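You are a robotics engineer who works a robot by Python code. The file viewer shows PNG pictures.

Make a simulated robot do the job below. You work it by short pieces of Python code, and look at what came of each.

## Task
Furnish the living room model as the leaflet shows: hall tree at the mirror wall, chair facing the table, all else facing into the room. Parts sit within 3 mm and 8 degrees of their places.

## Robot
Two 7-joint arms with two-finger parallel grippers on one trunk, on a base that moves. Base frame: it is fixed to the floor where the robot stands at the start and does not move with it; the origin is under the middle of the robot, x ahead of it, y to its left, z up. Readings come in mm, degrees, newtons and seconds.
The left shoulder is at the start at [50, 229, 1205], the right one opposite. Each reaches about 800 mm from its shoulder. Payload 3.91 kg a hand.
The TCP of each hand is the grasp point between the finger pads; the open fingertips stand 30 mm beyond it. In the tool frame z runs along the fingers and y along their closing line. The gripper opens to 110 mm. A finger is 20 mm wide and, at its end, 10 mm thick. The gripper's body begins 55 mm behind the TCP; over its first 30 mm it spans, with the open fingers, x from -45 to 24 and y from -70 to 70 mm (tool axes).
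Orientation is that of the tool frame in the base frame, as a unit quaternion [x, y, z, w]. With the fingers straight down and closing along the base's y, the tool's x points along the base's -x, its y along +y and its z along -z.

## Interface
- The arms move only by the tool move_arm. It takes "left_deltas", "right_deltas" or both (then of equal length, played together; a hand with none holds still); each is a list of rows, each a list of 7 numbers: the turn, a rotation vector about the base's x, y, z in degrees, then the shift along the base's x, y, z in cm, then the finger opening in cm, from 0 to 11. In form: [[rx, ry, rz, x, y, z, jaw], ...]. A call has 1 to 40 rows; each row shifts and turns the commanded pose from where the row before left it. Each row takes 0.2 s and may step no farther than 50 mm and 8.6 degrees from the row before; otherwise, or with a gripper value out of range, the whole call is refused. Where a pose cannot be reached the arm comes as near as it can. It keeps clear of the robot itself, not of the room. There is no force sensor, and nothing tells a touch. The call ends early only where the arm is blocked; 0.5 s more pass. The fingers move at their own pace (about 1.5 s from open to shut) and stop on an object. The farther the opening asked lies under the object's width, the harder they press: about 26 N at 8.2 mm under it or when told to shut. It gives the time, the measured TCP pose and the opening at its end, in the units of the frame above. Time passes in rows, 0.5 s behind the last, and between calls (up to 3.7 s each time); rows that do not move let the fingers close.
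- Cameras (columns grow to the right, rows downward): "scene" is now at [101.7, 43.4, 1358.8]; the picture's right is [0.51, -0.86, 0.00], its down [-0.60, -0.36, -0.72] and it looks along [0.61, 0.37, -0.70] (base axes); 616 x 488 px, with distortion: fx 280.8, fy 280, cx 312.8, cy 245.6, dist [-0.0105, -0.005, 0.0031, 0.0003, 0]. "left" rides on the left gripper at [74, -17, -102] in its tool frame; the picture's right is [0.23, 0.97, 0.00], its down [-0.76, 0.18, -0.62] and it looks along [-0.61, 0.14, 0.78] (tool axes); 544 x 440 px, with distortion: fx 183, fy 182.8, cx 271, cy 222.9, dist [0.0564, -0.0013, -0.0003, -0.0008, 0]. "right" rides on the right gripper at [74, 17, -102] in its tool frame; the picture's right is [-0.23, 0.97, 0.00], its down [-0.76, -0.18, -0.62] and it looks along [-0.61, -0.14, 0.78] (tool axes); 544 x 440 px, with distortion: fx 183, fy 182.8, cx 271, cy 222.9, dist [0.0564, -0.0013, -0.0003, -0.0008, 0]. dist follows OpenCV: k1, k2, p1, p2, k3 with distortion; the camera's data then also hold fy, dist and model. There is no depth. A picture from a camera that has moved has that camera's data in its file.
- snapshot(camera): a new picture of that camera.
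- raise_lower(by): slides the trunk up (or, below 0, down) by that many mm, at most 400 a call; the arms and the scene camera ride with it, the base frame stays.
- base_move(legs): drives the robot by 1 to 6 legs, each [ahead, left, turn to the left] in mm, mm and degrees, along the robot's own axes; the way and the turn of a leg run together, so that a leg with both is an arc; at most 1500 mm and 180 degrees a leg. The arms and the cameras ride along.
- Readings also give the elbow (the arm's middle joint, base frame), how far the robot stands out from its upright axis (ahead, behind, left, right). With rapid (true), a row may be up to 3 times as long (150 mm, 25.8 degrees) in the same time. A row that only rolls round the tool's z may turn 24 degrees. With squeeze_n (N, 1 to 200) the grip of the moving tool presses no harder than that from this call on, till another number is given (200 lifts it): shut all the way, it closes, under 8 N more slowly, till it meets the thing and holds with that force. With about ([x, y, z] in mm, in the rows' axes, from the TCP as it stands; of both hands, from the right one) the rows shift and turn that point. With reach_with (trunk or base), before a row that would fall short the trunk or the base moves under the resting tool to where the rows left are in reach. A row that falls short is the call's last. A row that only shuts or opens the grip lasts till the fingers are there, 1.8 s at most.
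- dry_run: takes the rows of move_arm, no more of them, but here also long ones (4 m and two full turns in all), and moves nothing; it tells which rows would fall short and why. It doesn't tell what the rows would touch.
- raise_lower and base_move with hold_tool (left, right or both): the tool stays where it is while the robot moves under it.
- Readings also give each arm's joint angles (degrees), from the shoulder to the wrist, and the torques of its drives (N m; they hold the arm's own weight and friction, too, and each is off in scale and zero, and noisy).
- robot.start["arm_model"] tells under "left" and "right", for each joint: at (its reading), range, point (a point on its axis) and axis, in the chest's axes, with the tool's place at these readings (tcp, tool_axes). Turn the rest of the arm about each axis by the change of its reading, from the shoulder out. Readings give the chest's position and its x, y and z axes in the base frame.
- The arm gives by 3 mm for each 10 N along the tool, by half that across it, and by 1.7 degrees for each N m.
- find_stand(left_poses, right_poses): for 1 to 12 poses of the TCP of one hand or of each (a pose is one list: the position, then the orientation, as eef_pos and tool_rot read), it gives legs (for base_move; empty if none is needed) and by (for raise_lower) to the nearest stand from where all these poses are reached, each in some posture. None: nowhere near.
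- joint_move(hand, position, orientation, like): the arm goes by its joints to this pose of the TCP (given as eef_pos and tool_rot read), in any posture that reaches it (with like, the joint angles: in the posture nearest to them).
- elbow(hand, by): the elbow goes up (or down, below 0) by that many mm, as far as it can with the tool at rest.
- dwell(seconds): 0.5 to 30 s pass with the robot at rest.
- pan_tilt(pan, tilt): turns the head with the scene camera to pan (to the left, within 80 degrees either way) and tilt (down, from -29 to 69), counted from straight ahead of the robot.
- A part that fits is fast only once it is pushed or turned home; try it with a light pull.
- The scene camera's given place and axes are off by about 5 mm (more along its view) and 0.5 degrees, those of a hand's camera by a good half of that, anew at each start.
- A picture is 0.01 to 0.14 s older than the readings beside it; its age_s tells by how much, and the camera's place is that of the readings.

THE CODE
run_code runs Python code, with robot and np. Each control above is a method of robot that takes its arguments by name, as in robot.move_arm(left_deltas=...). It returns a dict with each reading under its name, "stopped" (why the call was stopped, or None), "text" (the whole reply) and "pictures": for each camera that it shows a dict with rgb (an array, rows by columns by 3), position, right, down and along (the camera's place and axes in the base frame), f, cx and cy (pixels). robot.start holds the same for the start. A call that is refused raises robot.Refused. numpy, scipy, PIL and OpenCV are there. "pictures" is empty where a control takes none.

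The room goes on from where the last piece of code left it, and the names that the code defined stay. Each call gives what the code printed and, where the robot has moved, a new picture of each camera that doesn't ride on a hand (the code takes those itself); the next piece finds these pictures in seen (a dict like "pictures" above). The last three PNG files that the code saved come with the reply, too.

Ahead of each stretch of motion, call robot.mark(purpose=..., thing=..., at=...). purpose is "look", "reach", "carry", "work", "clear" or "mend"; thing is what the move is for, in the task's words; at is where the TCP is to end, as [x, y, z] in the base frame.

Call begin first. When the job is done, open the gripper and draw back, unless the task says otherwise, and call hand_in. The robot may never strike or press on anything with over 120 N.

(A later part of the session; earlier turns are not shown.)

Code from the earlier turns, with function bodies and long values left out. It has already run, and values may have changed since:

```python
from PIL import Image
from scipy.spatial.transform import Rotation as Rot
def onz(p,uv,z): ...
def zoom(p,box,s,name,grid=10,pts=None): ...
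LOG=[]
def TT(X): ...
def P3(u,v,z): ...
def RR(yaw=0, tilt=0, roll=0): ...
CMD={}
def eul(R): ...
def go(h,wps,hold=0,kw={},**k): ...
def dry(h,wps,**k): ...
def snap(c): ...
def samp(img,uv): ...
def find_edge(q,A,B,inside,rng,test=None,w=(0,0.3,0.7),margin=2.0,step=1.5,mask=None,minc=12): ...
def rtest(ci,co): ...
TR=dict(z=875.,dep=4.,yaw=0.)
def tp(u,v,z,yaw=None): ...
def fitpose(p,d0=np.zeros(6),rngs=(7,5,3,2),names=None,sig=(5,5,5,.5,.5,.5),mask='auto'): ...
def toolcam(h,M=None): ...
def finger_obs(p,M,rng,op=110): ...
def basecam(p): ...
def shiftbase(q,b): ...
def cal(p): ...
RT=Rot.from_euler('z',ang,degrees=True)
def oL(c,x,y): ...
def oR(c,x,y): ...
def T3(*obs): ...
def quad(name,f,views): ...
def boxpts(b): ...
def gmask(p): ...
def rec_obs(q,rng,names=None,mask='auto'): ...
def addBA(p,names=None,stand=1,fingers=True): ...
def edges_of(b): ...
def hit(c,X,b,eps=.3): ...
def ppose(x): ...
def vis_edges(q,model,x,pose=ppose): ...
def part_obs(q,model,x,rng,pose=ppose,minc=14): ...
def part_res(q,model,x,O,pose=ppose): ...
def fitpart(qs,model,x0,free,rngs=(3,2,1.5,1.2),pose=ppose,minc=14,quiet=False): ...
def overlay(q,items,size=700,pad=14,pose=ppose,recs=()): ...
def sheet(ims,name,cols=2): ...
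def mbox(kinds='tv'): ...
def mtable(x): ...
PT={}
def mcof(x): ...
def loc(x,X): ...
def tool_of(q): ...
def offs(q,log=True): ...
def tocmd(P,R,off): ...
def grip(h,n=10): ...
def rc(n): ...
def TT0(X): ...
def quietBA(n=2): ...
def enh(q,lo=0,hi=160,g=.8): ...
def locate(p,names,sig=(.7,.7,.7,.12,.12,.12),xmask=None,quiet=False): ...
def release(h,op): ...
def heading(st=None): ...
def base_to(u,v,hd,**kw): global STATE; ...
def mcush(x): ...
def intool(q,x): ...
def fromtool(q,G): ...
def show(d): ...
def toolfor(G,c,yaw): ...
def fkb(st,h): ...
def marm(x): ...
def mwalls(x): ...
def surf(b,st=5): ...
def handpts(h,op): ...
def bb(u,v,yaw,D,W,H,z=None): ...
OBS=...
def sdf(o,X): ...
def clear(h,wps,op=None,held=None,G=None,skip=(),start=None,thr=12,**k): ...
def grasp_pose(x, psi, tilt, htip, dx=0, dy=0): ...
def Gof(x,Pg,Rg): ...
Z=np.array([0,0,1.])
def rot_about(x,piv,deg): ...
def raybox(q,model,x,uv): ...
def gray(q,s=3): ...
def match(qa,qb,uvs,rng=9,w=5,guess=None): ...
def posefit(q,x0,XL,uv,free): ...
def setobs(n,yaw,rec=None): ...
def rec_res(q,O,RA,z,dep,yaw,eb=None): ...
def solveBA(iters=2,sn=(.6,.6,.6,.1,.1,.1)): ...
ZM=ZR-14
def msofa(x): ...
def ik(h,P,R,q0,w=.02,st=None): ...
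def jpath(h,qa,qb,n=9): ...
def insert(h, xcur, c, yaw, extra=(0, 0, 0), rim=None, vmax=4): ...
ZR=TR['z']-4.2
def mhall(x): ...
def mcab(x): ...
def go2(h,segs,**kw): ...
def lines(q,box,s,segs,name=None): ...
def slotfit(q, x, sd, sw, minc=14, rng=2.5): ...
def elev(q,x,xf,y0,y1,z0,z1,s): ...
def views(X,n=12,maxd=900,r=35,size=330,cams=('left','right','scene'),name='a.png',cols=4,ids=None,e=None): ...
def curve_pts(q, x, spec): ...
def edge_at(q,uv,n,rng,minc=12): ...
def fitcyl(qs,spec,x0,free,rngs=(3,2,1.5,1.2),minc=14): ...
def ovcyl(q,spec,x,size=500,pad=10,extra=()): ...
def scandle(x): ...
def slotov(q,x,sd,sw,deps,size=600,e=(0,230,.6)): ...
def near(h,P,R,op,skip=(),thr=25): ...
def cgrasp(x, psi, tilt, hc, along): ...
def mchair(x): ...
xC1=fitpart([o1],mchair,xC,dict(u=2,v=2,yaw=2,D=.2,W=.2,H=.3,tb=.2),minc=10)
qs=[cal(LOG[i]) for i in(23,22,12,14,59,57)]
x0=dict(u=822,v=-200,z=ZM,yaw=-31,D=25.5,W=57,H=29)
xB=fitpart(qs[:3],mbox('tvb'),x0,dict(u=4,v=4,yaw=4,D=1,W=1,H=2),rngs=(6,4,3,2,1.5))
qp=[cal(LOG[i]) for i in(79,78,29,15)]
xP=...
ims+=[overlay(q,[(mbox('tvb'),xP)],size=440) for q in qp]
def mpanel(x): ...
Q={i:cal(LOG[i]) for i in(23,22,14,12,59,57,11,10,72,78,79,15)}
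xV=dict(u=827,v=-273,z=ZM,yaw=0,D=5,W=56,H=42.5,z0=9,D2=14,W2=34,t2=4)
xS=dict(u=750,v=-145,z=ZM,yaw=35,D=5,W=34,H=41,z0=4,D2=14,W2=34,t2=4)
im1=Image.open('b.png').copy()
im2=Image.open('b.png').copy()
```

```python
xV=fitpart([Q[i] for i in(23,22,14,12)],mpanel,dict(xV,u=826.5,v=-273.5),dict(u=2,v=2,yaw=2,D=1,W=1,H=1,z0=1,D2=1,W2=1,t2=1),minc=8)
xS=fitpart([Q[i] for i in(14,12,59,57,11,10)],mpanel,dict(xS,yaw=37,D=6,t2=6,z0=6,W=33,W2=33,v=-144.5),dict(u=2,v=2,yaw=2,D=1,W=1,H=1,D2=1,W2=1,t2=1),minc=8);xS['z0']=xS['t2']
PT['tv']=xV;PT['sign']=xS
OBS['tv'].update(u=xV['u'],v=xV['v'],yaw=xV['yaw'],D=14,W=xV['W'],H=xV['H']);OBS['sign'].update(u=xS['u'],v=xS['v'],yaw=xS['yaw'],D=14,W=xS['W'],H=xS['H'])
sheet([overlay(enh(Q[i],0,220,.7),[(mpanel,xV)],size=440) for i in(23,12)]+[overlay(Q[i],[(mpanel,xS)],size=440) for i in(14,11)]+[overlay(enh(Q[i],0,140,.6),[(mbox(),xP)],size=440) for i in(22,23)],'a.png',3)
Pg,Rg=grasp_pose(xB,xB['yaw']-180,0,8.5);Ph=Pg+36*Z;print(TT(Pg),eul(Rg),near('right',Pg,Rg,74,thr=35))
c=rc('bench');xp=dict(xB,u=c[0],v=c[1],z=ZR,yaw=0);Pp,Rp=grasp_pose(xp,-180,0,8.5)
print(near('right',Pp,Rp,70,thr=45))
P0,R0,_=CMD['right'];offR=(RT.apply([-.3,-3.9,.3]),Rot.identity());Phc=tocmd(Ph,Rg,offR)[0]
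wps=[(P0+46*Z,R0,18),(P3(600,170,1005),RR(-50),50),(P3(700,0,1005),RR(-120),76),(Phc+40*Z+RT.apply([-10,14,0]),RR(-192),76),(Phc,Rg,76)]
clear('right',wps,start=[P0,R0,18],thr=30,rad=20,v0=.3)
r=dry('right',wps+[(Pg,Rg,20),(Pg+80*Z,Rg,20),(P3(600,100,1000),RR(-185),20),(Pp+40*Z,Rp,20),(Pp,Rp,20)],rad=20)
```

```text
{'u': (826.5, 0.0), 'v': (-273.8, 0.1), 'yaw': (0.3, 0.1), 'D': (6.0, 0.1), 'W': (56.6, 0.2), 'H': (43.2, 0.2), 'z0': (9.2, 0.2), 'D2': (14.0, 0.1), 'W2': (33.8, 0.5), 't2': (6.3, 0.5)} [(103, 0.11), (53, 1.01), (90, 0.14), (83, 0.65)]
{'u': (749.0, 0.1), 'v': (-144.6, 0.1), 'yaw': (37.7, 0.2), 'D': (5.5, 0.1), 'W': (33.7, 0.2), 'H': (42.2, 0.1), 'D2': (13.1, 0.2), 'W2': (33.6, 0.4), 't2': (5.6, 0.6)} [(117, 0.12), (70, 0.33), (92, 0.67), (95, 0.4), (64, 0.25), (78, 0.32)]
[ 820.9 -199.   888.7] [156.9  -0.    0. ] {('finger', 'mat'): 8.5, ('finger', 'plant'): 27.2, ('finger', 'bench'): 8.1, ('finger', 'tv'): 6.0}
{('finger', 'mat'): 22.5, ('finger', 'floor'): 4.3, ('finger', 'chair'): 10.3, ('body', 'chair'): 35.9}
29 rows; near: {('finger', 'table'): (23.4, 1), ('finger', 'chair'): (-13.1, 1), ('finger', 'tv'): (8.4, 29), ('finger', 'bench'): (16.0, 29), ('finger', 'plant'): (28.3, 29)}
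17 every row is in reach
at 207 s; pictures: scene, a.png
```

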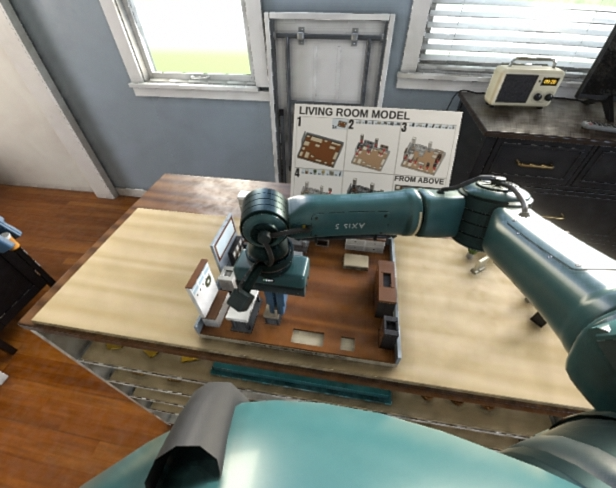

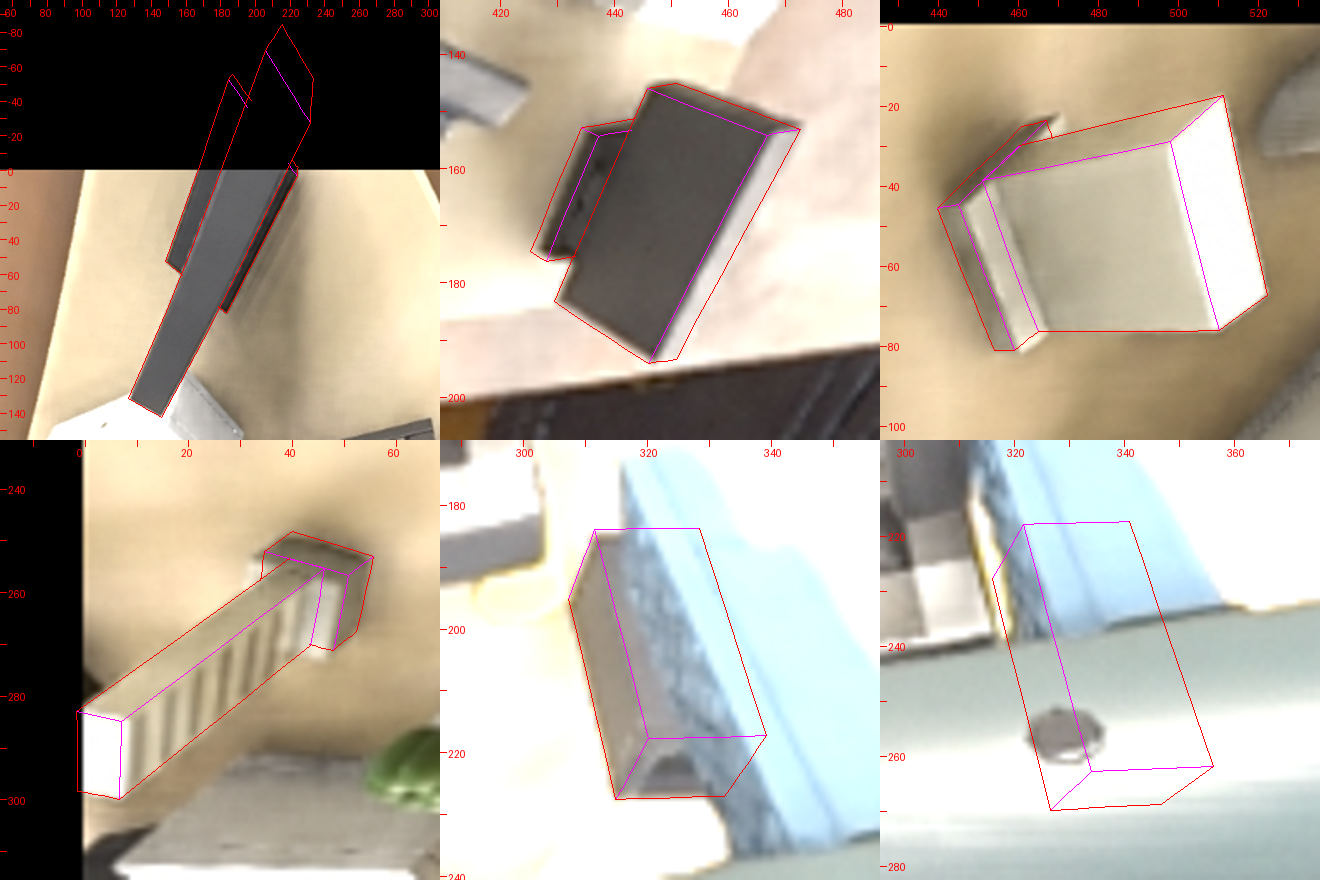

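```python
wps=[(P0+46*Z,R0,18),(P3(600,170,1005),RR(-50),50),(P3(700,0,1005),RR(-120),71),(Phc+42*Z+RT.apply([-10,14,0]),RR(-192),71),(Phc+4*Z,Rg,71)]
robot.mark(purpose='clear',thing='chair',at=list(map(float,P0+46*Z)))
release('right',18)
robot.mark(purpose='reach',thing='bench',at=list(map(float,Pg)))
go('right',wps,rad=20,v0=.3)
q=snap('right');p1=cal(q);off=offs(p1)
xB1=fitpart([p1],mbox('tvb'),xB,dict(u=2,v=2,yaw=2,D=.5,W=.5,H=.4),minc=10)
sheet([overlay(enh(p1,0,255,1.6),[(mbox('tvb'),xB1)]),Image.fromarray(q['rgb']).resize((870,704))],'a.png')
```

```text
right cmd [544.5 280.5 932.3] [ 0.24 -0.54  0.2 ] | got [544.5 276.5 932.8] [-0.01 -0.75  0.45] open 18.0 q [72.3, 23.7, -84.6, 104.4, -105.6, 91.5, -75.3]
t 207.4 chest z 1203.5 stopped: None
right cmd [ 821.2 -195.1  928.4] [156.9  -0.    0. ] | got [ 820.4 -199.4  928.9] [156.67  -0.     0.  ] open 71.2 q [64.2, 71.2, -69.4, 62.0, -95.3, 82.7, 38.1]
t 213.7 chest z 1204.0 stopped: None
true [ 819.6 -199.7  929.1] [ 1.5675e+02 -6.0000e-02 -1.0000e-02] true-cmd [-1.52 -4.65  0.66] [-0.01 -0.05 -0.14]
{'u': (820.8, 0.1), 'v': (-200.3, 0.1), 'yaw': (-23.0, 0.3), 'D': (26.0, 0.2), 'W': (58.2, 0.2), 'H': (29.5, 0.3)} [(96, 0.09)]
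at 214 s; pictures: scene, a.png
```

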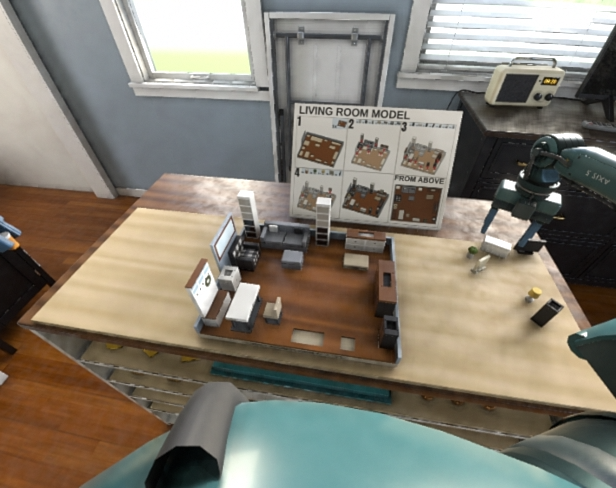

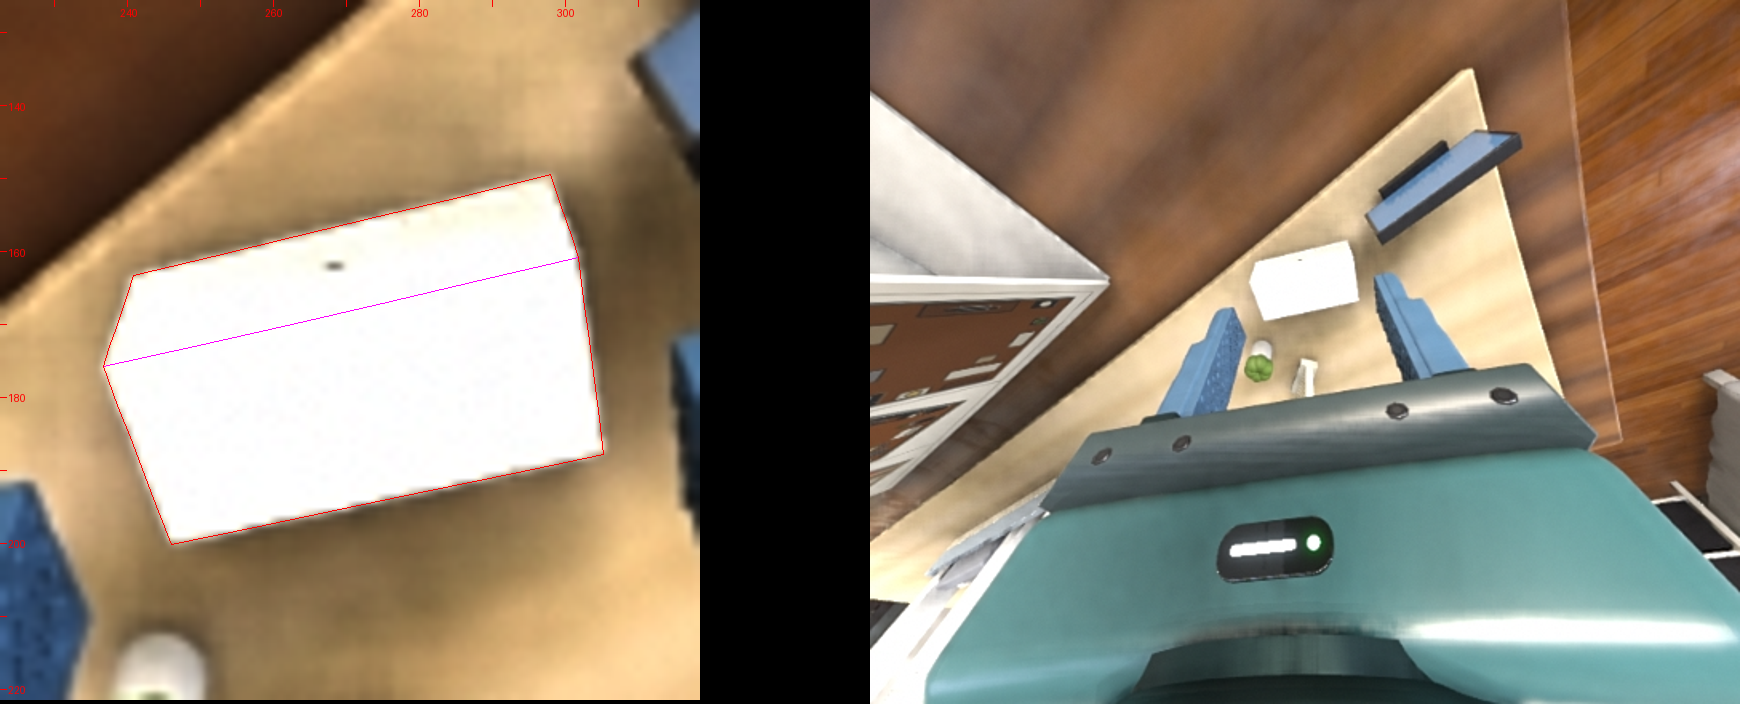

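```python
Pg,Rg=grasp_pose(xB1,xB1['yaw']-180,0,9)
Pc,Rc=tocmd(Pg,Rg,off)
robot.mark(purpose='reach',thing='bench',at=list(map(float,Pg)))
go('right',[(Pc,Rc,69)],vmax=20)
grip('right',22)
q=snap('right');p2=cal(q);off2=offs(p2)
xg=fitpart([p2],mbox('tvb'),xB1,dict(u=1.5,v=1.5,yaw=1,ry=.4,rx=.3,D=.3,W=.3,H=.3),minc=10)
G=intool(p2,xg);print(G[0].round(2),intool(p2,xB1)[0].round(2))
sheet([overlay(enh(p2,0,255,1.6),[(mbox('tvb'),xg)]),Image.fromarray(q['rgb']).resize((870,704))],'a.png')
c=rc('bench');offR=(RT.apply([-.3,-3.8,.5]),Rot.identity())
Pt,Rt=toolfor(G,[c[0],c[1],TR['z']+6.5],0);Pt,Rt=tocmd(Pt,Rt,offR);print(TT(Pt),eul(Rt))
P0,R0,_=CMD['right']
wps=[(P0+70*Z,R0,0),(P3(680,-10,1000),RR(-195),0),(P3(575,140,1000),RR(-185),0),(Pt+40*Z+RT.apply([5,-6,0]),Rt,0),(Pt,Rt,0)]
clear('right',wps,op=58,held='bench',G=G,thr=35,rad=30,v0=.15)
r=dry('right',wps,rad=30)
```

```text
right cmd [ 822.3 -195.7  888.6] [1.5711e+02 6.0000e-02 1.0000e-02] | got [ 822.1 -200.9  890.1] [157.02  -0.     0.  ] open 69.4 q [62.6, 69.1, -73.9, 58.3, -93.0, 76.8, 36.3]
t 215.1 chest z 1204.0 stopped: None
right cmd [ 822.3 -195.7  888.6] [1.5711e+02 6.0000e-02 1.0000e-02] | got [ 822.  -200.8  889.9] [157.02  -0.     0.  ] open 57.2 q [62.5, 69.1, -73.9, 58.3, -93.1, 76.7, 36.3]
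t 216.1 chest z 1204.0 stopped: None
true [ 822.  -200.5  889.5] [ 1.5706e+02 -4.0000e-02 -3.0000e-02] true-cmd [-0.35 -4.87  0.95] [-0.01 -0.1  -0.05]
{'u': (821.8, 0.2), 'v': (-200.3, 0.2), 'yaw': (-23.0, 0.3), 'ry': (0.0, 0.4), 'rx': (0.0, 0.3), 'D': (26.0, 0.2), 'W': (58.2, 0.2), 'H': (29.4, 0.3)} [(57, 0.11)]
[-0.25 -0.11 39.29] [-1.19  0.28 39.29]
[514.8 220.7 913.7] [-1.7995e+02 -6.0000e-02 -1.0000e-02]
18 rows; near: {('finger', 'mat'): (10.4, 1), ('finger', 'plant'): (27.5, 1), ('finger', 'tv'): (7.1, 1), ('held', 'mat'): (1.1, 1), ('held', 'plant'): (24.1, 3), ('held', 'tv'): (18.4, 1), ('held', 'tvstand'): (32.9, 13), ('finger', 'chair'): (12.1, 18), ('held', 'chair'): (25.4, 18), ('held', 'floor'): (6.0, 18), ('finger', 'floor'): (15.3, 18)}
18 every row is in reach
at 216 s; pictures: scene, a.png
```

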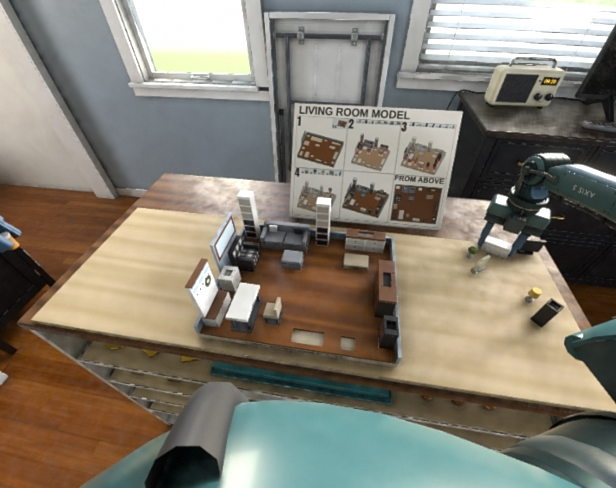

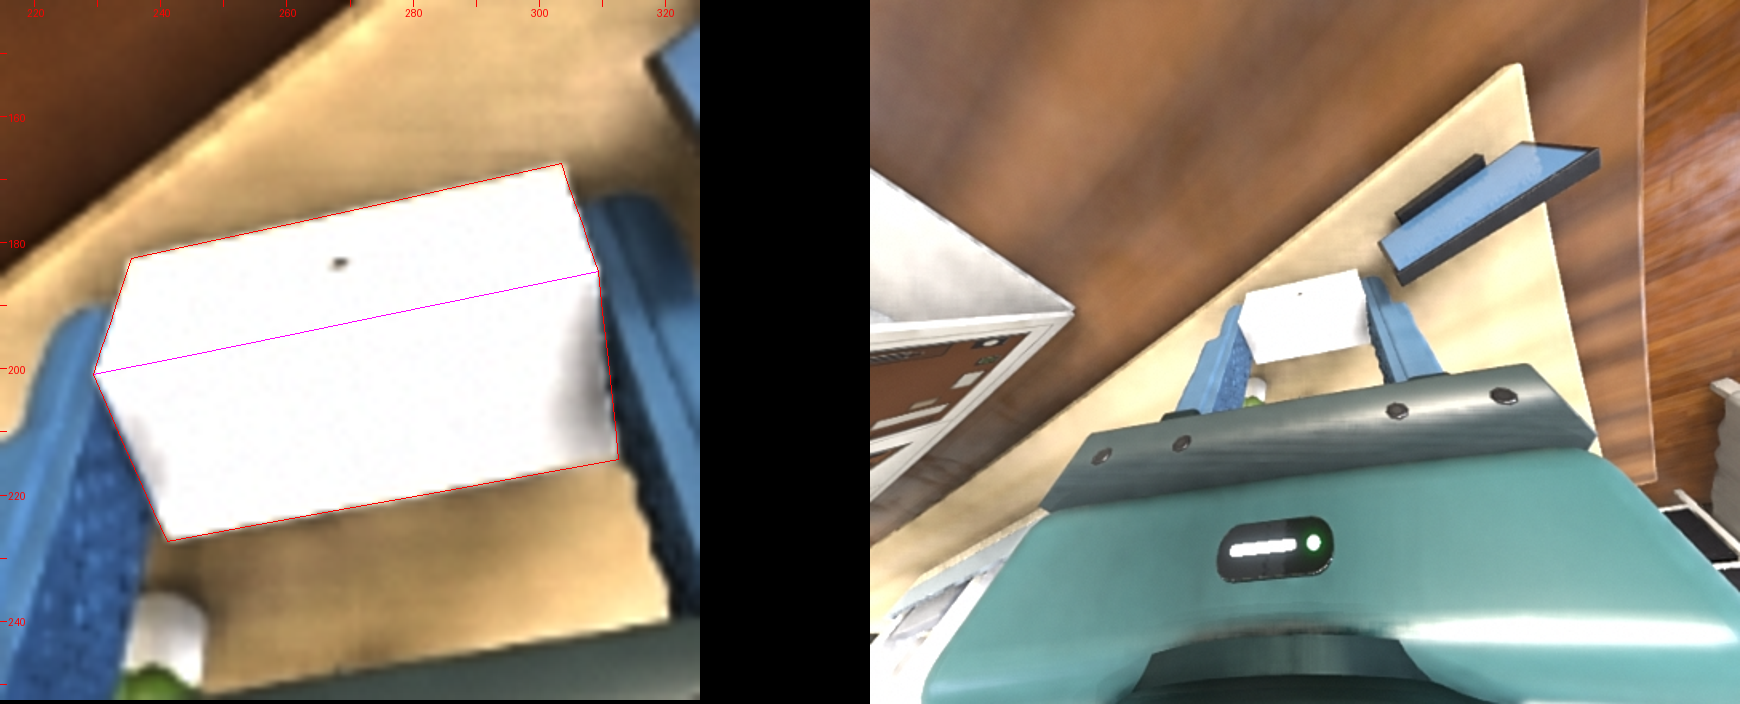

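```python
wps[0]=(P0+82*Z,R0,0)
robot.mark(purpose='carry',thing='bench',at=list(map(float,Pt-10*Z)))
go('right',wps,rad=30,v0=.15)
q=snap('right');p3=locate(q,['pstand'],sig=(.6,.6,.6,.1,.1,.1));offs(p3);p3c=cal(q);offs(p3c)
print(match(p2,p3,[(268,183),(230,201),(309,185)],rng=4,w=3).round(2))
xh=dict(xg,**fromtool(p3,G));show(xh);show(fromtool(p3c,G))
cc=rc('chair');xx=fitpart([p3c],mchair,dict(xC1,u=cc[0],v=cc[1],z=ZR,yaw=90),dict(u=2,v=2,yaw=1));print(cc)
sheet([overlay(p3c,[(mbox('tvb'),dict(xg,**fromtool(p3c,G)))],recs=['bench','pstand'],pad=25),Image.fromarray(q['rgb']).resize((870,704))],'a.png')
```

```text
right cmd [514.8 220.7 913.7] [-1.7995e+02 -6.0000e-02 -1.0000e-02] | got [513.9 216.2 913.8] [-179.9    -0.18    0.37] open 57.2 q [64.5, 32.4, -82.8, 118.5, -112.2, 94.5, 108.9]
t 220.1 chest z 1205.6 stopped: None
loc [ 0.55 -0.18  2.33  0.   -0.01 -0.02] 61 0.23
true [512.6 215.9 912.5] [-179.84   -0.19    0.31] true-cmd [-2.28 -4.85 -1.2 ] [-0.31 -0.13  0.11]
true [514.  216.1 914.4] [-179.84   -0.18    0.32] true-cmd [-0.89 -4.63  0.73] [-0.33 -0.12  0.1 ]
[[0.   0.   0.99]
 [0.   0.   0.98]
 [0.   0.33 0.99]]
{'u': 512.44, 'v': 215.76, 'z': 873.22, 'yaw': 0.11, 'D': 25.96, 'W': 58.2, 'H': 29.42, 'ry': -0.13, 'rx': -0.31}
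{'u': 513.83, 'v': 215.96, 'z': 875.15, 'yaw': 0.1, 'ry': -0.12, 'rx': -0.33}
{'u': (544.2, 0.1), 'v': (288.4, 0.1), 'yaw': (90.2, 0.3)} [(203, 0.2)]
[544.31156474 288.81961832 864.13617642]
at 220 s; pictures: scene, a.png
```

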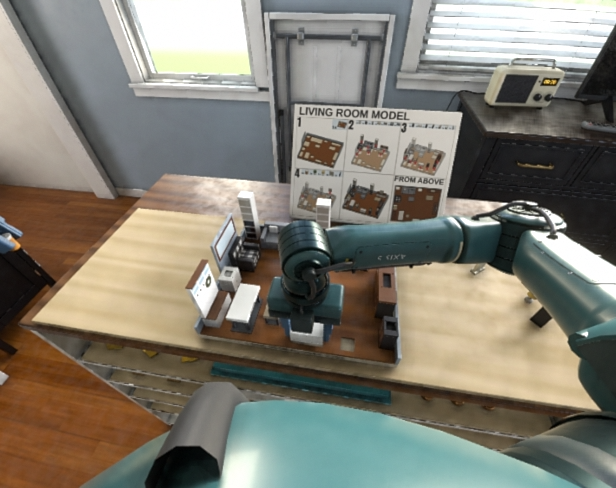

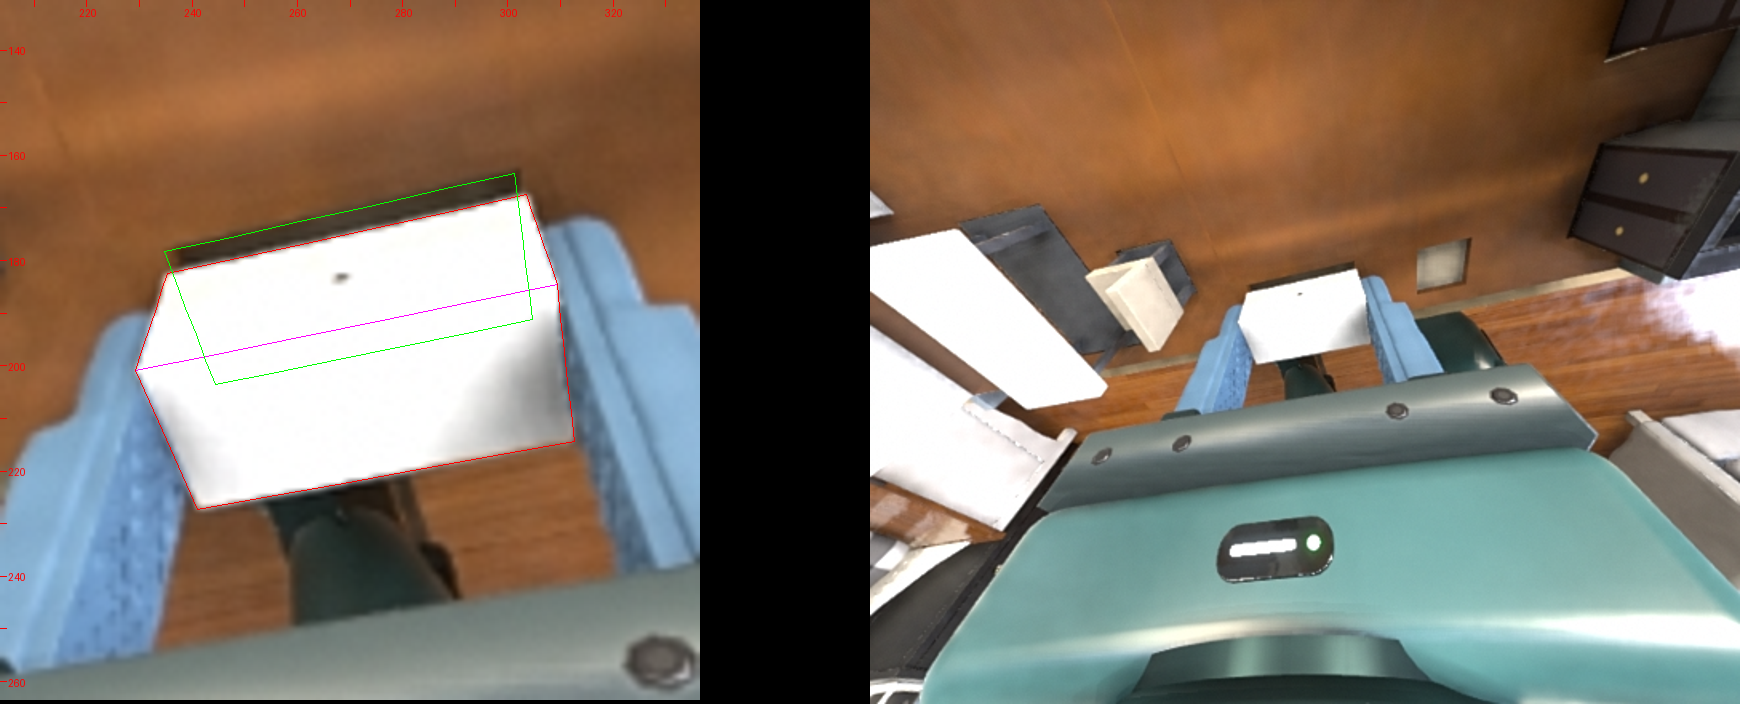

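```python
xi=dict(xh,u=513.6,v=216.35,z=874.7,yaw=.1)
insert('right',xi,[c[0],c[1],ZR],0,extra=(0,0,-.5),rim=7,vmax=3.5)
q=snap('right');p4=cal(q);offs(p4)
print(match(p3,p4,[(268,183),(230,201),(309,185)],rng=4,w=3).round(2))
xh2=dict(xg,**fromtool(p4,G));show(xh2)
sheet([overlay(p4,[(mbox('tvb'),xh2)],recs=['bench'],pad=15),zoom(enh(p4,0,255,1.),(220,150,320,230),8,'/tmp/t.jpg')],'a.png')
```

```text
move [  0.73   0.67 -10.98] yaw -0.1
right cmd [515.6 221.4 902.7] [ 1.7995e+02 -6.0000e-02 -1.0000e-02] | got [515.9 216.7 903.6] [-179.9    -0.18    0.37] open 57.2 q [63.5, 32.3, -83.6, 117.5, -113.6, 93.3, 108.3]
t 221.6 chest z 1205.5 stopped: None
true [515.6 216.8 904. ] [-179.84   -0.19    0.29] true-cmd [ 0.06 -4.61  1.26] [-0.3  -0.13  0.21]
[[0.   0.   0.97]
 [0.   0.   0.99]
 [0.   0.   1.  ]]
{'u': 515.53, 'v': 216.67, 'z': 864.7, 'yaw': 0.11, 'D': 25.96, 'W': 58.2, 'H': 29.42, 'ry': -0.13, 'rx': -0.3}
at 222 s; pictures: scene, a.png
```

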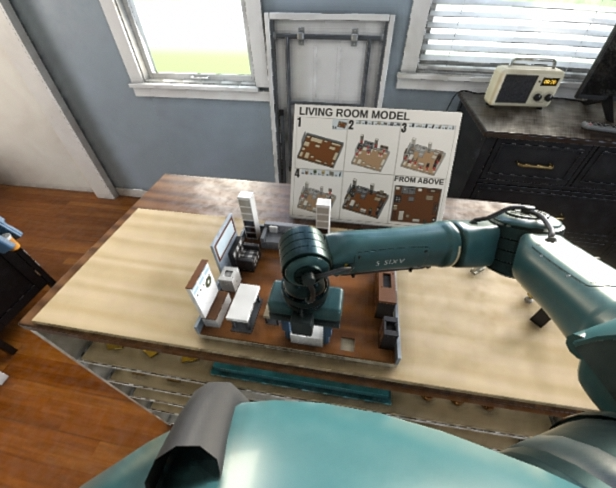

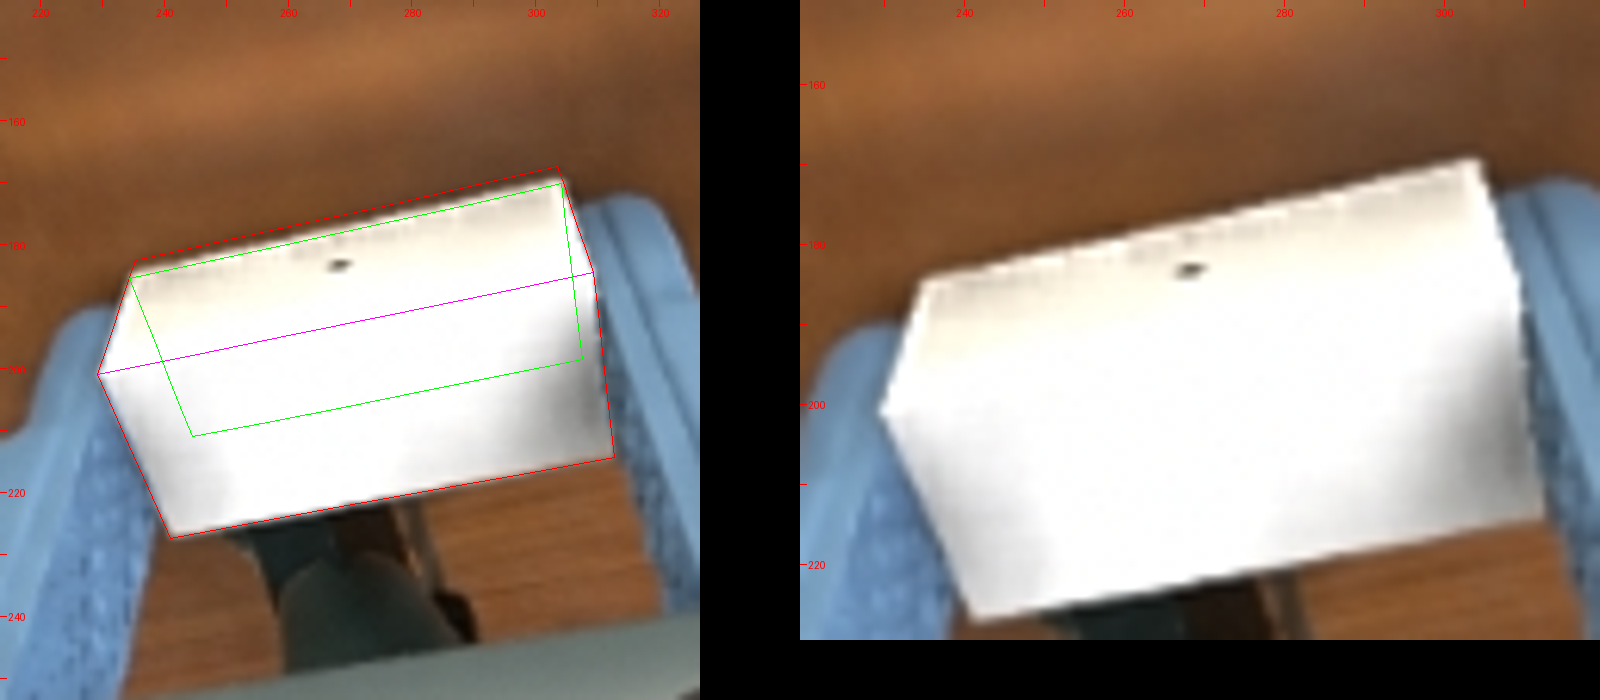

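```python
setobs('bench',0)
Pg,Rg=grasp_pose(xP,xP['yaw']-90,0,27);Ph=Pg+42*Z;print(TT(Pg),eul(Rg),near('right',Pg,Rg,42,thr=35))
P0,R0,_=CMD['right'];offR=(RT.apply([-.3,-4.2,.3]),Rot.identity());Phc=tocmd(Ph,Rg,offR)[0]
wps=[(P0+55*Z,R0,69),(P3(535,120,995),RR(-188),69),(P3(585,-60,995),RR(-210),44),(Phc+22*Z+RT.apply([-3,10,0]),Rg,44),(Phc,Rg,44)]
clear('right',wps,start=[P0,R0,69],thr=30,rad=22,v0=.3)
r=dry('right',wps+[(Pg,Rg,20)],rad=22);assert 'every row' in r['text']
robot.mark(purpose='clear',thing='bench',at=list(map(float,P0+55*Z)))
release('right',69)
robot.mark(purpose='reach',thing='plant stand',at=list(map(float,Pg)))
go('right',wps,rad=22,v0=.3)
q=snap('right');r1=cal(q);off=offs(r1)
xP1=fitpart([r1],mbox('tvb'),xP,dict(u=2,v=2,yaw=2,D=.4,W=.4,H=.4),minc=10)
sheet([overlay(enh(r1,0,160,.6),[(mbox('tvb'),xP1)]),Image.fromarray(q['rgb']).resize((870,704)),zoom(enh(r1,0,140,.6),(240,135,310,215),9,'/tmp/t.jpg')],'a.png')
```

```text
[ 630.2 -235.6  907.2] [132.71  -0.     0.  ] {('finger', 'mat'): 27.0, ('finger', 'pstand'): 9.1, ('finger', 'lamp'): 10.2}
16 rows; near: {('finger', 'mat'): (26.4, 1), ('finger', 'floor'): (8.2, 1), ('finger', 'chair'): (6.3, 1), ('finger', 'bench'): (1.3, 1), ('finger', 'pstand'): (15.4, 16)}
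17 every row is in reach
right cmd [515.6 221.4 902.7] [ 1.7995e+02 -6.0000e-02 -1.0000e-02] | got [515.9 216.8 903.6] [-179.9    -0.18    0.37] open 69.3 q [63.5, 32.3, -83.6, 117.4, -113.6, 93.3, 108.3]
t 222.2 chest z 1205.6 stopped: None
right cmd [ 630.5 -231.4  948.9] [132.71  -0.     0.  ] | got [ 630.7 -235.5  950.3] [ 1.3302e+02 -6.1000e-01  6.0000e-02] open 44.2 q [61.1, 108.8, -82.1, 110.2, -88.5, 68.5, 74.1]
t 225.9 chest z 1206.1 stopped: None
true [ 630.5 -235.8  950. ] [ 1.3302e+02 -5.4000e-01  4.0000e-02] true-cmd [-0.04 -4.44  1.13] [-0.42 -0.34  0.31]
{'u': (630.7, 0.1), 'v': (-235.3, 0.2), 'yaw': (-137.4, 0.7), 'D': (23.3, 0.2), 'W': (23.6, 0.3), 'H': (55.4, 0.4)} [(82, 0.13)]
at 226 s; pictures: scene, a.png
```

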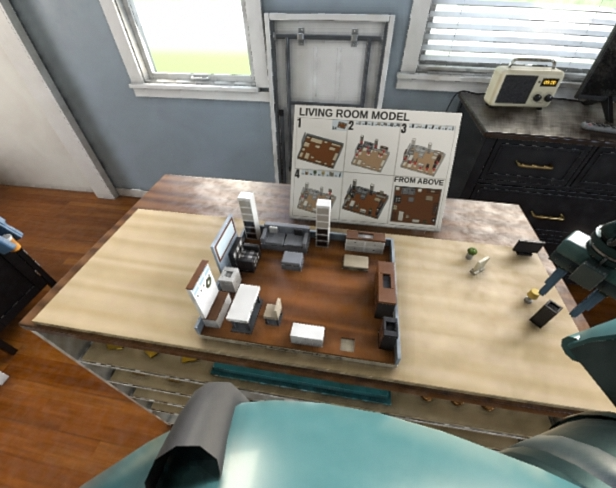

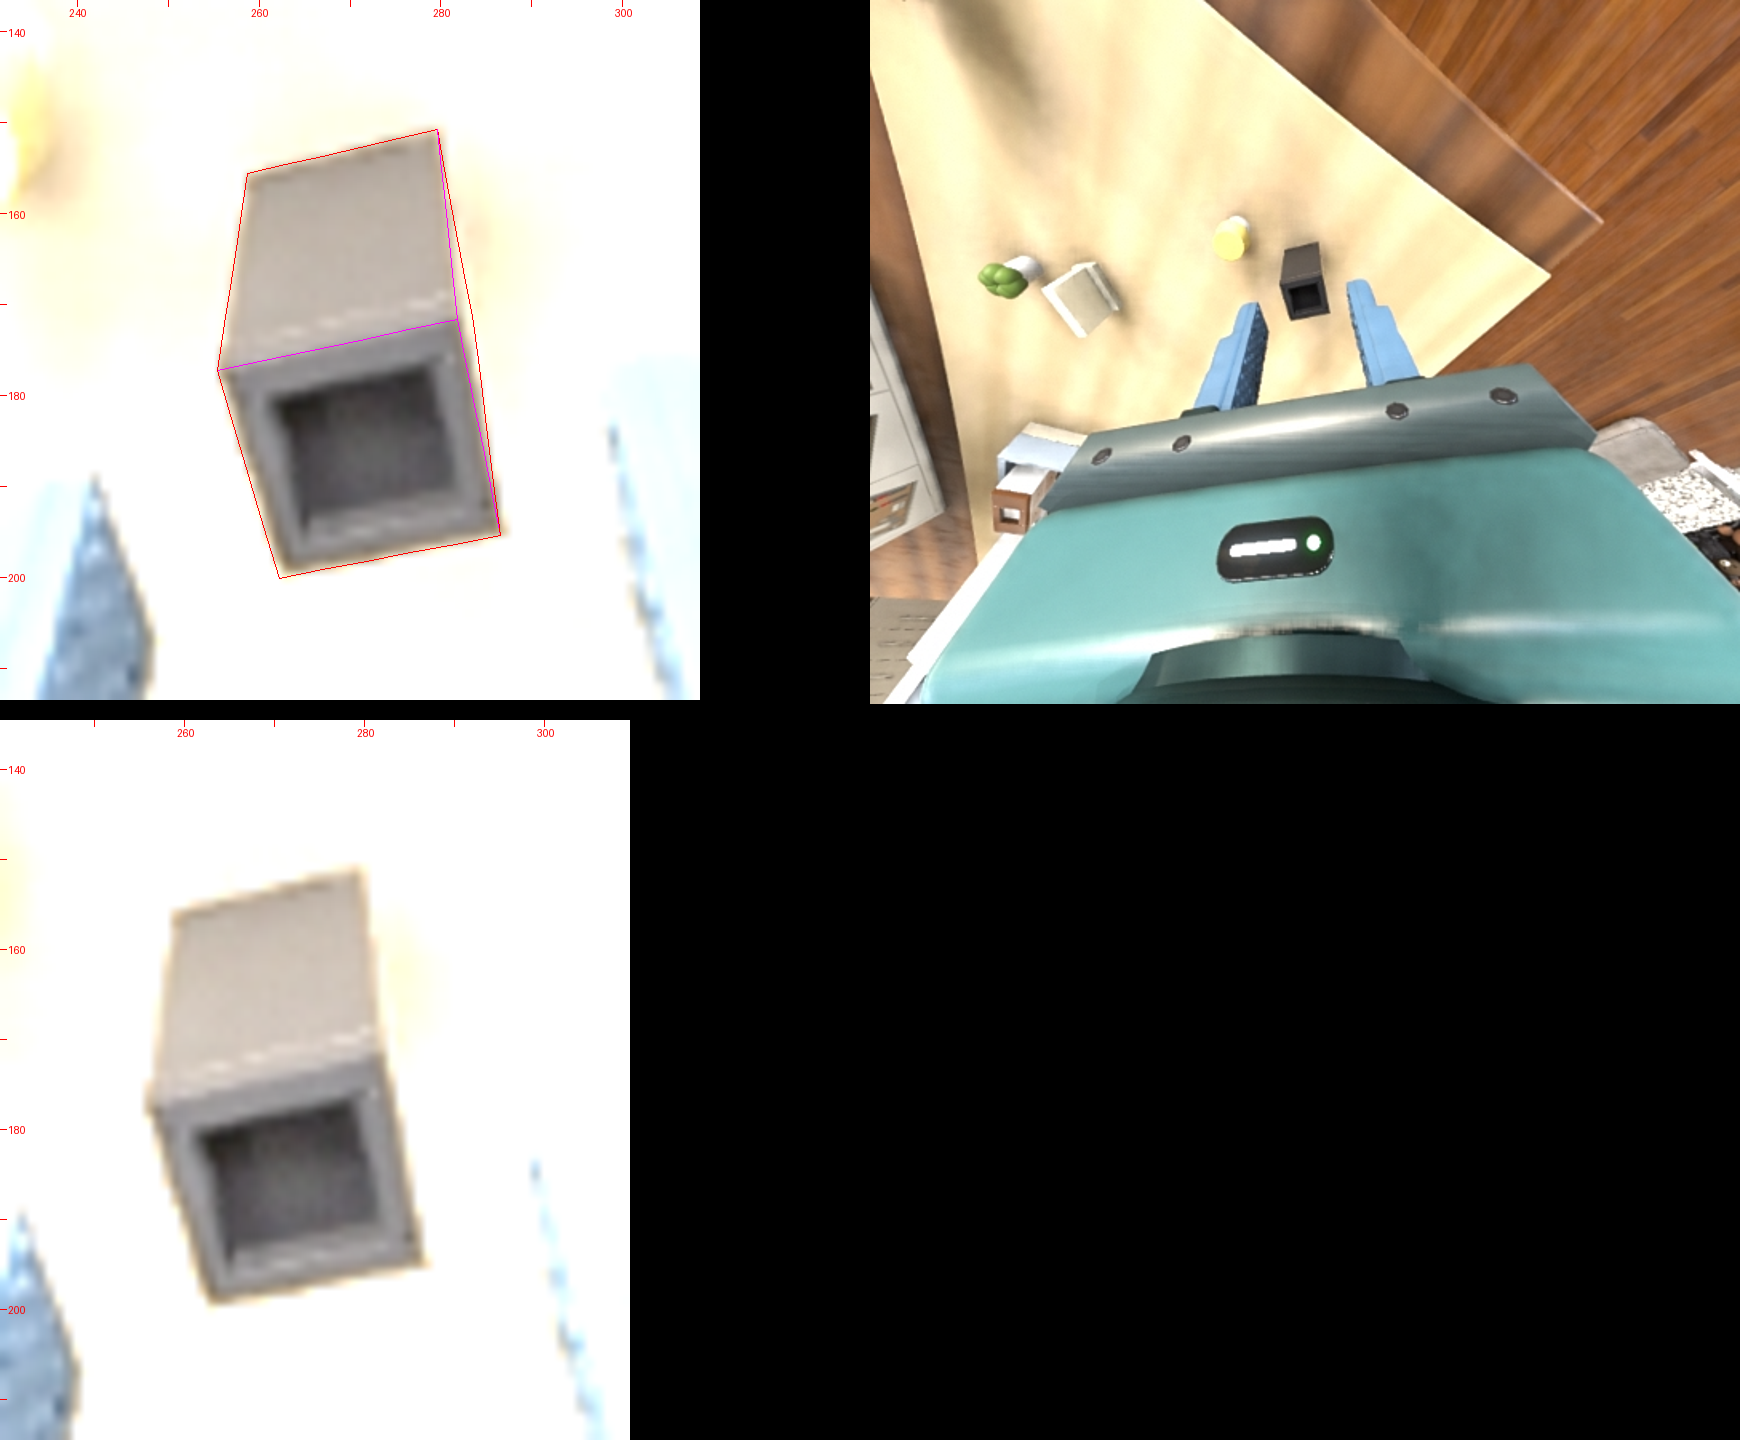

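```python
Pg,Rg=grasp_pose(xP1,xP1['yaw']-90,0,27)
Pc,Rc=tocmd(Pg,Rg,off)
robot.mark(purpose='reach',thing='plant stand',at=list(map(float,Pg)))
go('right',[(Pc,Rc,36)],vmax=20)
grip('right',20)
q=snap('right');r2=cal(q);off2=offs(r2)
xg=fitpart([r2],mbox('tvb'),xP1,dict(u=1.5,v=1.5,yaw=1,ry=.4,rx=.3,D=.3,W=.3,H=.3),minc=10)
G=intool(r2,xg);print(G[0].round(2),intool(r2,xP1)[0].round(2));slotfit(r2,xg,16.4,16.4,minc=8)
sheet([overlay(enh(r2,0,220,.7),[(mbox('tvb'),xg)]),Image.fromarray(q['rgb']).resize((870,704))],'a.png')
c=rc('pstand');offR=(RT.apply([-.3,-4.2,.5]),Rot.identity())
Pt,Rt=toolfor(G,[c[0],c[1],TR['z']+6.5],0);Pt,Rt=tocmd(Pt,Rt,offR);print(TT(Pt),eul(Rt))
P0,R0,_=CMD['right']
wps=[(P0+55*Z,RR(-222),0),(P3(570,-70,1015),RR(-165),0),(P3(522,75,1018),RR(-112),0),(Pt+48*Z+RT.apply([0,2,0]),RR(-94),0),(Pt,Rt,0)]
clear('right',wps,op=24,held='pstand',G=G,thr=35,rad=25,v0=.15)
r=dry('right',wps,rad=25)
```

```text
right cmd [ 630.8 -230.8  906.1] [ 1.3227e+02  5.4000e-01 -3.0000e-02] | got [ 630.3 -234.8  906.8] [132.4    0.3    0.21] open 36.4 q [58.0, 105.1, -86.6, 107.4, -90.1, 61.5, 75.2]
t 227.3 chest z 1206.1 stopped: None
right cmd [ 630.8 -230.8  906.1] [ 1.3227e+02  5.4000e-01 -3.0000e-02] | got [ 630.5 -235.4  907.1] [132.4    0.3    0.21] open 23.6 q [58.0, 105.2, -86.6, 107.3, -90.1, 61.5, 75.1]
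t 228.6 chest z 1206.0 stopped: None
true [ 630.8 -235.2  907.5] [132.45   0.24   0.22] true-cmd [ 0.   -4.38  1.44] [-0.39 -0.02  0.18]
{'u': (630.4, 0.2), 'v': (-234.1, 0.2), 'yaw': (-137.6, 0.7), 'ry': (-0.0, 0.4), 'rx': (0.1, 0.3), 'D': (23.4, 0.2), 'W': (23.7, 0.2), 'H': (55.6, 0.3)} [(48, 0.08)]
[-0.79 -0.7  57.31] [ 0.25 -0.15 57.31]
{'x+': (8.4, 8), 'y+': (8.3, 10)}
[514.1 148.4 931.7] [-89.92   0.34   0.18]
22 rows; near: {('finger', 'mat'): (27.8, 1), ('finger', 'lamp'): (16.4, 1), ('held', 'mat'): (0.5, 1), ('held', 'lamp'): (22.9, 2), ('held', 'endt'): (23.6, 19), ('held', 'bench'): (28.3, 21), ('held', 'floor'): (6.0, 22), ('finger', 'bench'): (31.0, 22), ('finger', 'floor'): (33.2, 22)}
21 every row is in reach
at 229 s; pictures: scene, a.png
```

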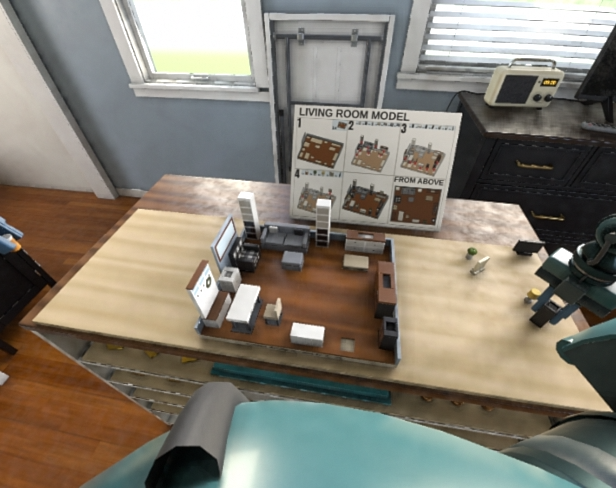

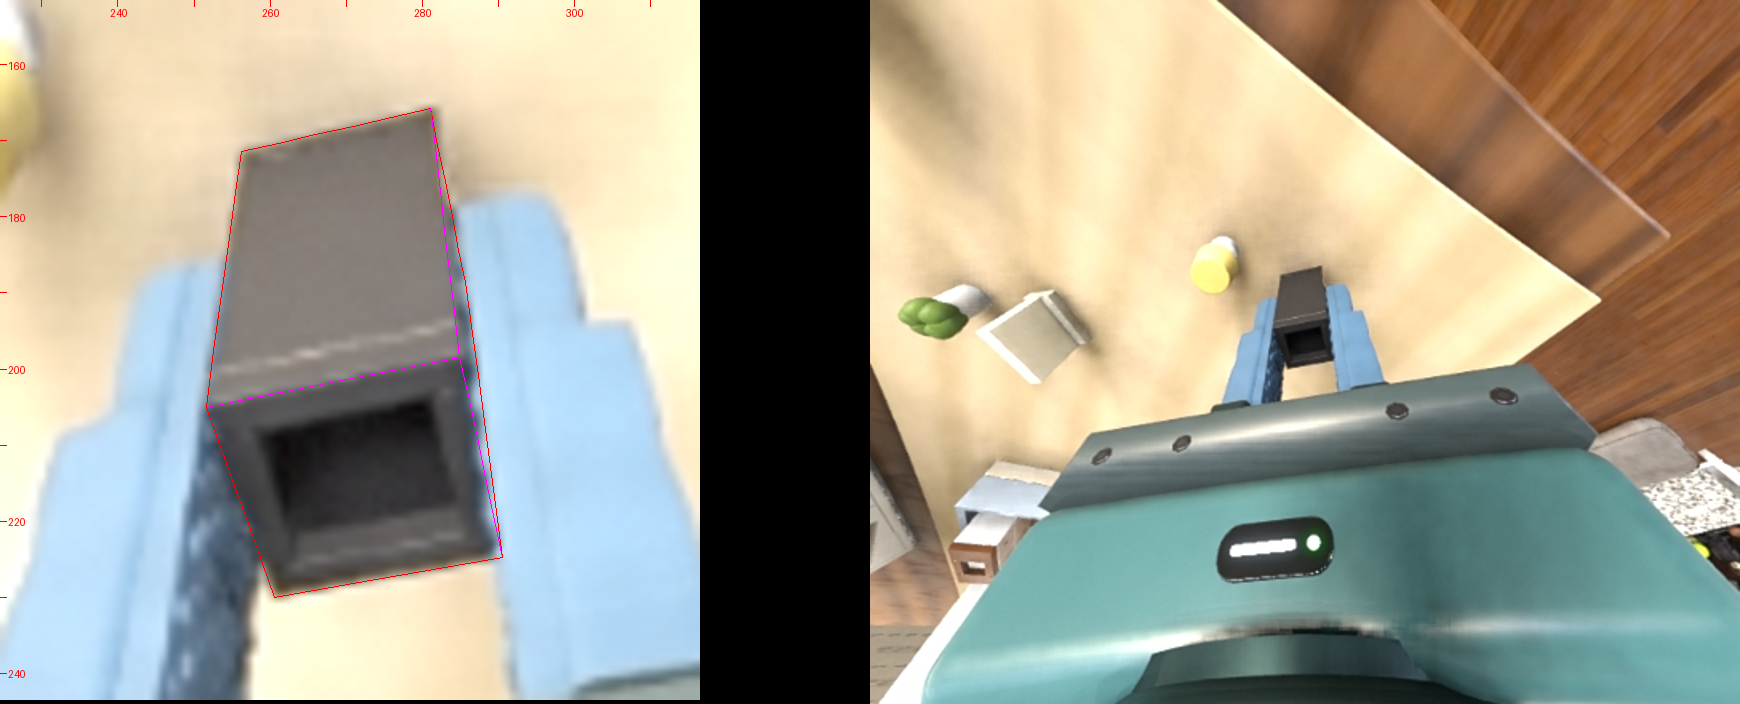

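```python
wps=[(P0+55*Z,RR(-222),0),(P3(570,-70,1015),RR(-165),0),(P3(520,95,1020),RR(-110),0),(Pt+52*Z+RT.apply([0,2,0]),RR(-94),0),(Pt,Rt,0)]
clear('right',wps,op=24,held='pstand',G=G,thr=35,rad=25,v0=.15)
robot.mark(purpose='carry',thing='plant stand',at=list(map(float,Pt-10*Z)))
go('right',wps,rad=25,v0=.15)
q=snap('right');r3=cal(q);offs(r3)
print(match(r2,r3,[(259,209),(281,204),(252,205)],rng=4,w=3).round(2))
xh=dict(xg,**fromtool(r3,G));show(xh)
cb=rc('bench');xx=fitpart([r3],mbox('tvb'),dict(xB1,u=cb[0],v=cb[1],z=ZR,yaw=0),dict(u=2,v=2,yaw=1));print(cb)
cc=rc('chair');xx=fitpart([r3],mchair,dict(xC1,u=cc[0],v=cc[1],z=ZR,yaw=90),dict(u=2,v=2,yaw=1));print(cc)
sheet([overlay(enh(r3,0,200,.7),[(mbox('tvb'),xh)],recs=['pstand'],pad=15),Image.fromarray(q['rgb']).resize((870,704))],'a.png')
```

```text
22 rows; near: {('finger', 'mat'): (27.8, 1), ('finger', 'lamp'): (16.4, 1), ('held', 'mat'): (0.5, 1), ('held', 'lamp'): (22.9, 2), ('held', 'endt'): (31.7, 19), ('held', 'bench'): (28.3, 21), ('held', 'floor'): (6.0, 22), ('finger', 'bench'): (31.0, 22), ('finger', 'floor'): (33.2, 22)}
right cmd [514.1 148.4 931.7] [-89.92   0.34   0.18] | got [514.3 144.6 932.4] [-8.991e+01 -3.000e-02  4.100e-01] open 23.6 q [62.7, 46.8, -79.4, 131.1, -110.6, 94.8, 16.7]
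t 233.4 chest z 1205.4 stopped: None
true [514.2 144.  932.5] [-8.989e+01  1.000e-02  3.900e-01] true-cmd [ 0.15 -4.43  0.8 ] [ 0.33 -0.2   0.03]
[[ 0.67 -0.33  0.95]
 [ 0.33  0.33  0.95]
 [ 0.   -1.33  0.94]]
{'u': 513.92, 'v': 143.16, 'z': 875.21, 'yaw': 0.03, 'D': 23.37, 'W': 23.69, 'H': 55.57, 'ry': -0.2, 'rx': 0.33}
{'u': (515.4, 0.1), 'v': (217.1, 0.0), 'yaw': (0.1, 0.2)} [(103, 0.14)]
[514.33499487 217.01885734 864.13617642]
Traceback (most recent call last):
  File "code146", line 10, in <module>
    cc=rc('chair');xx=fitpart([r3],mchair,dict(xC1,u=cc[0],v=cc[1],z=ZR,yaw=90),dict(u=2,v=2,yaw=1));print(cc)
                      ~~~~~~~^^^^^^^^^^^^^^^^^^^^^^^^^^^^^^^^^^^^^^^^^^^^^^^^^^^^^^^^^^^^^^^^^^^^^^^
  File "code28", line 58, in fitpart
    s=least_squares(f,v);v=s.x;x.update(zip(ks,map(float,v)))
  File "code28", line 56, in f
    y=dict(x);y.update(zip(ks,v));r=np.concatenate([part_res(q,model,y,O,pose) for q,O in zip(qs,Os) if len(O)])/.3
                                    ~~~~~~~~~~~~~~^^^^^^^^^^^^^^^^^^^^^^^^^^^^^^^^^^^^^^^^^^^^^^^^^^^^^^^^^^^^^^
ValueError: need at least one array to concatenate
at 233 s; pictures: scene
```

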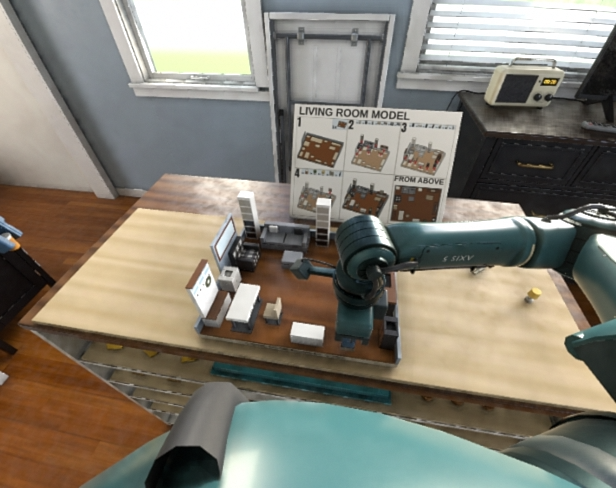

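```python
r3l=locate(q,['pstand'],sig=(.6,.6,.3,.08,.08,.08));show(fromtool(r3l,G))
xh1=fitpart([r3],mbox('tvb'),xh,dict(u=1,v=1,yaw=.7,ry=.3,rx=.3),minc=8,rngs=(2,1.5,1.2))
sheet([overlay(enh(r3,0,200,.7),[(mbox('tvb'),xh)],recs=['pstand'],pad=15),Image.fromarray(q['rgb']).resize((870,704)),zoom(enh(r3,0,160,.8),(245,150,295,190),14,'/tmp/t.jpg')],'a.png')
```

```text
loc [-0.57  0.54  0.07 -0.03 -0.02 -0.  ] 17 0.17
{'u': 513.17, 'v': 142.78, 'z': 875.53, 'yaw': 0.02, 'ry': -0.18, 'rx': 0.31}
{'u': (513.9, 0.2), 'v': (143.1, 0.1), 'yaw': (-0.2, 0.6), 'ry': (-0.2, 0.3), 'rx': (0.4, 0.2)} [(48, 0.13)]
at 233 s; pictures: a.png
```

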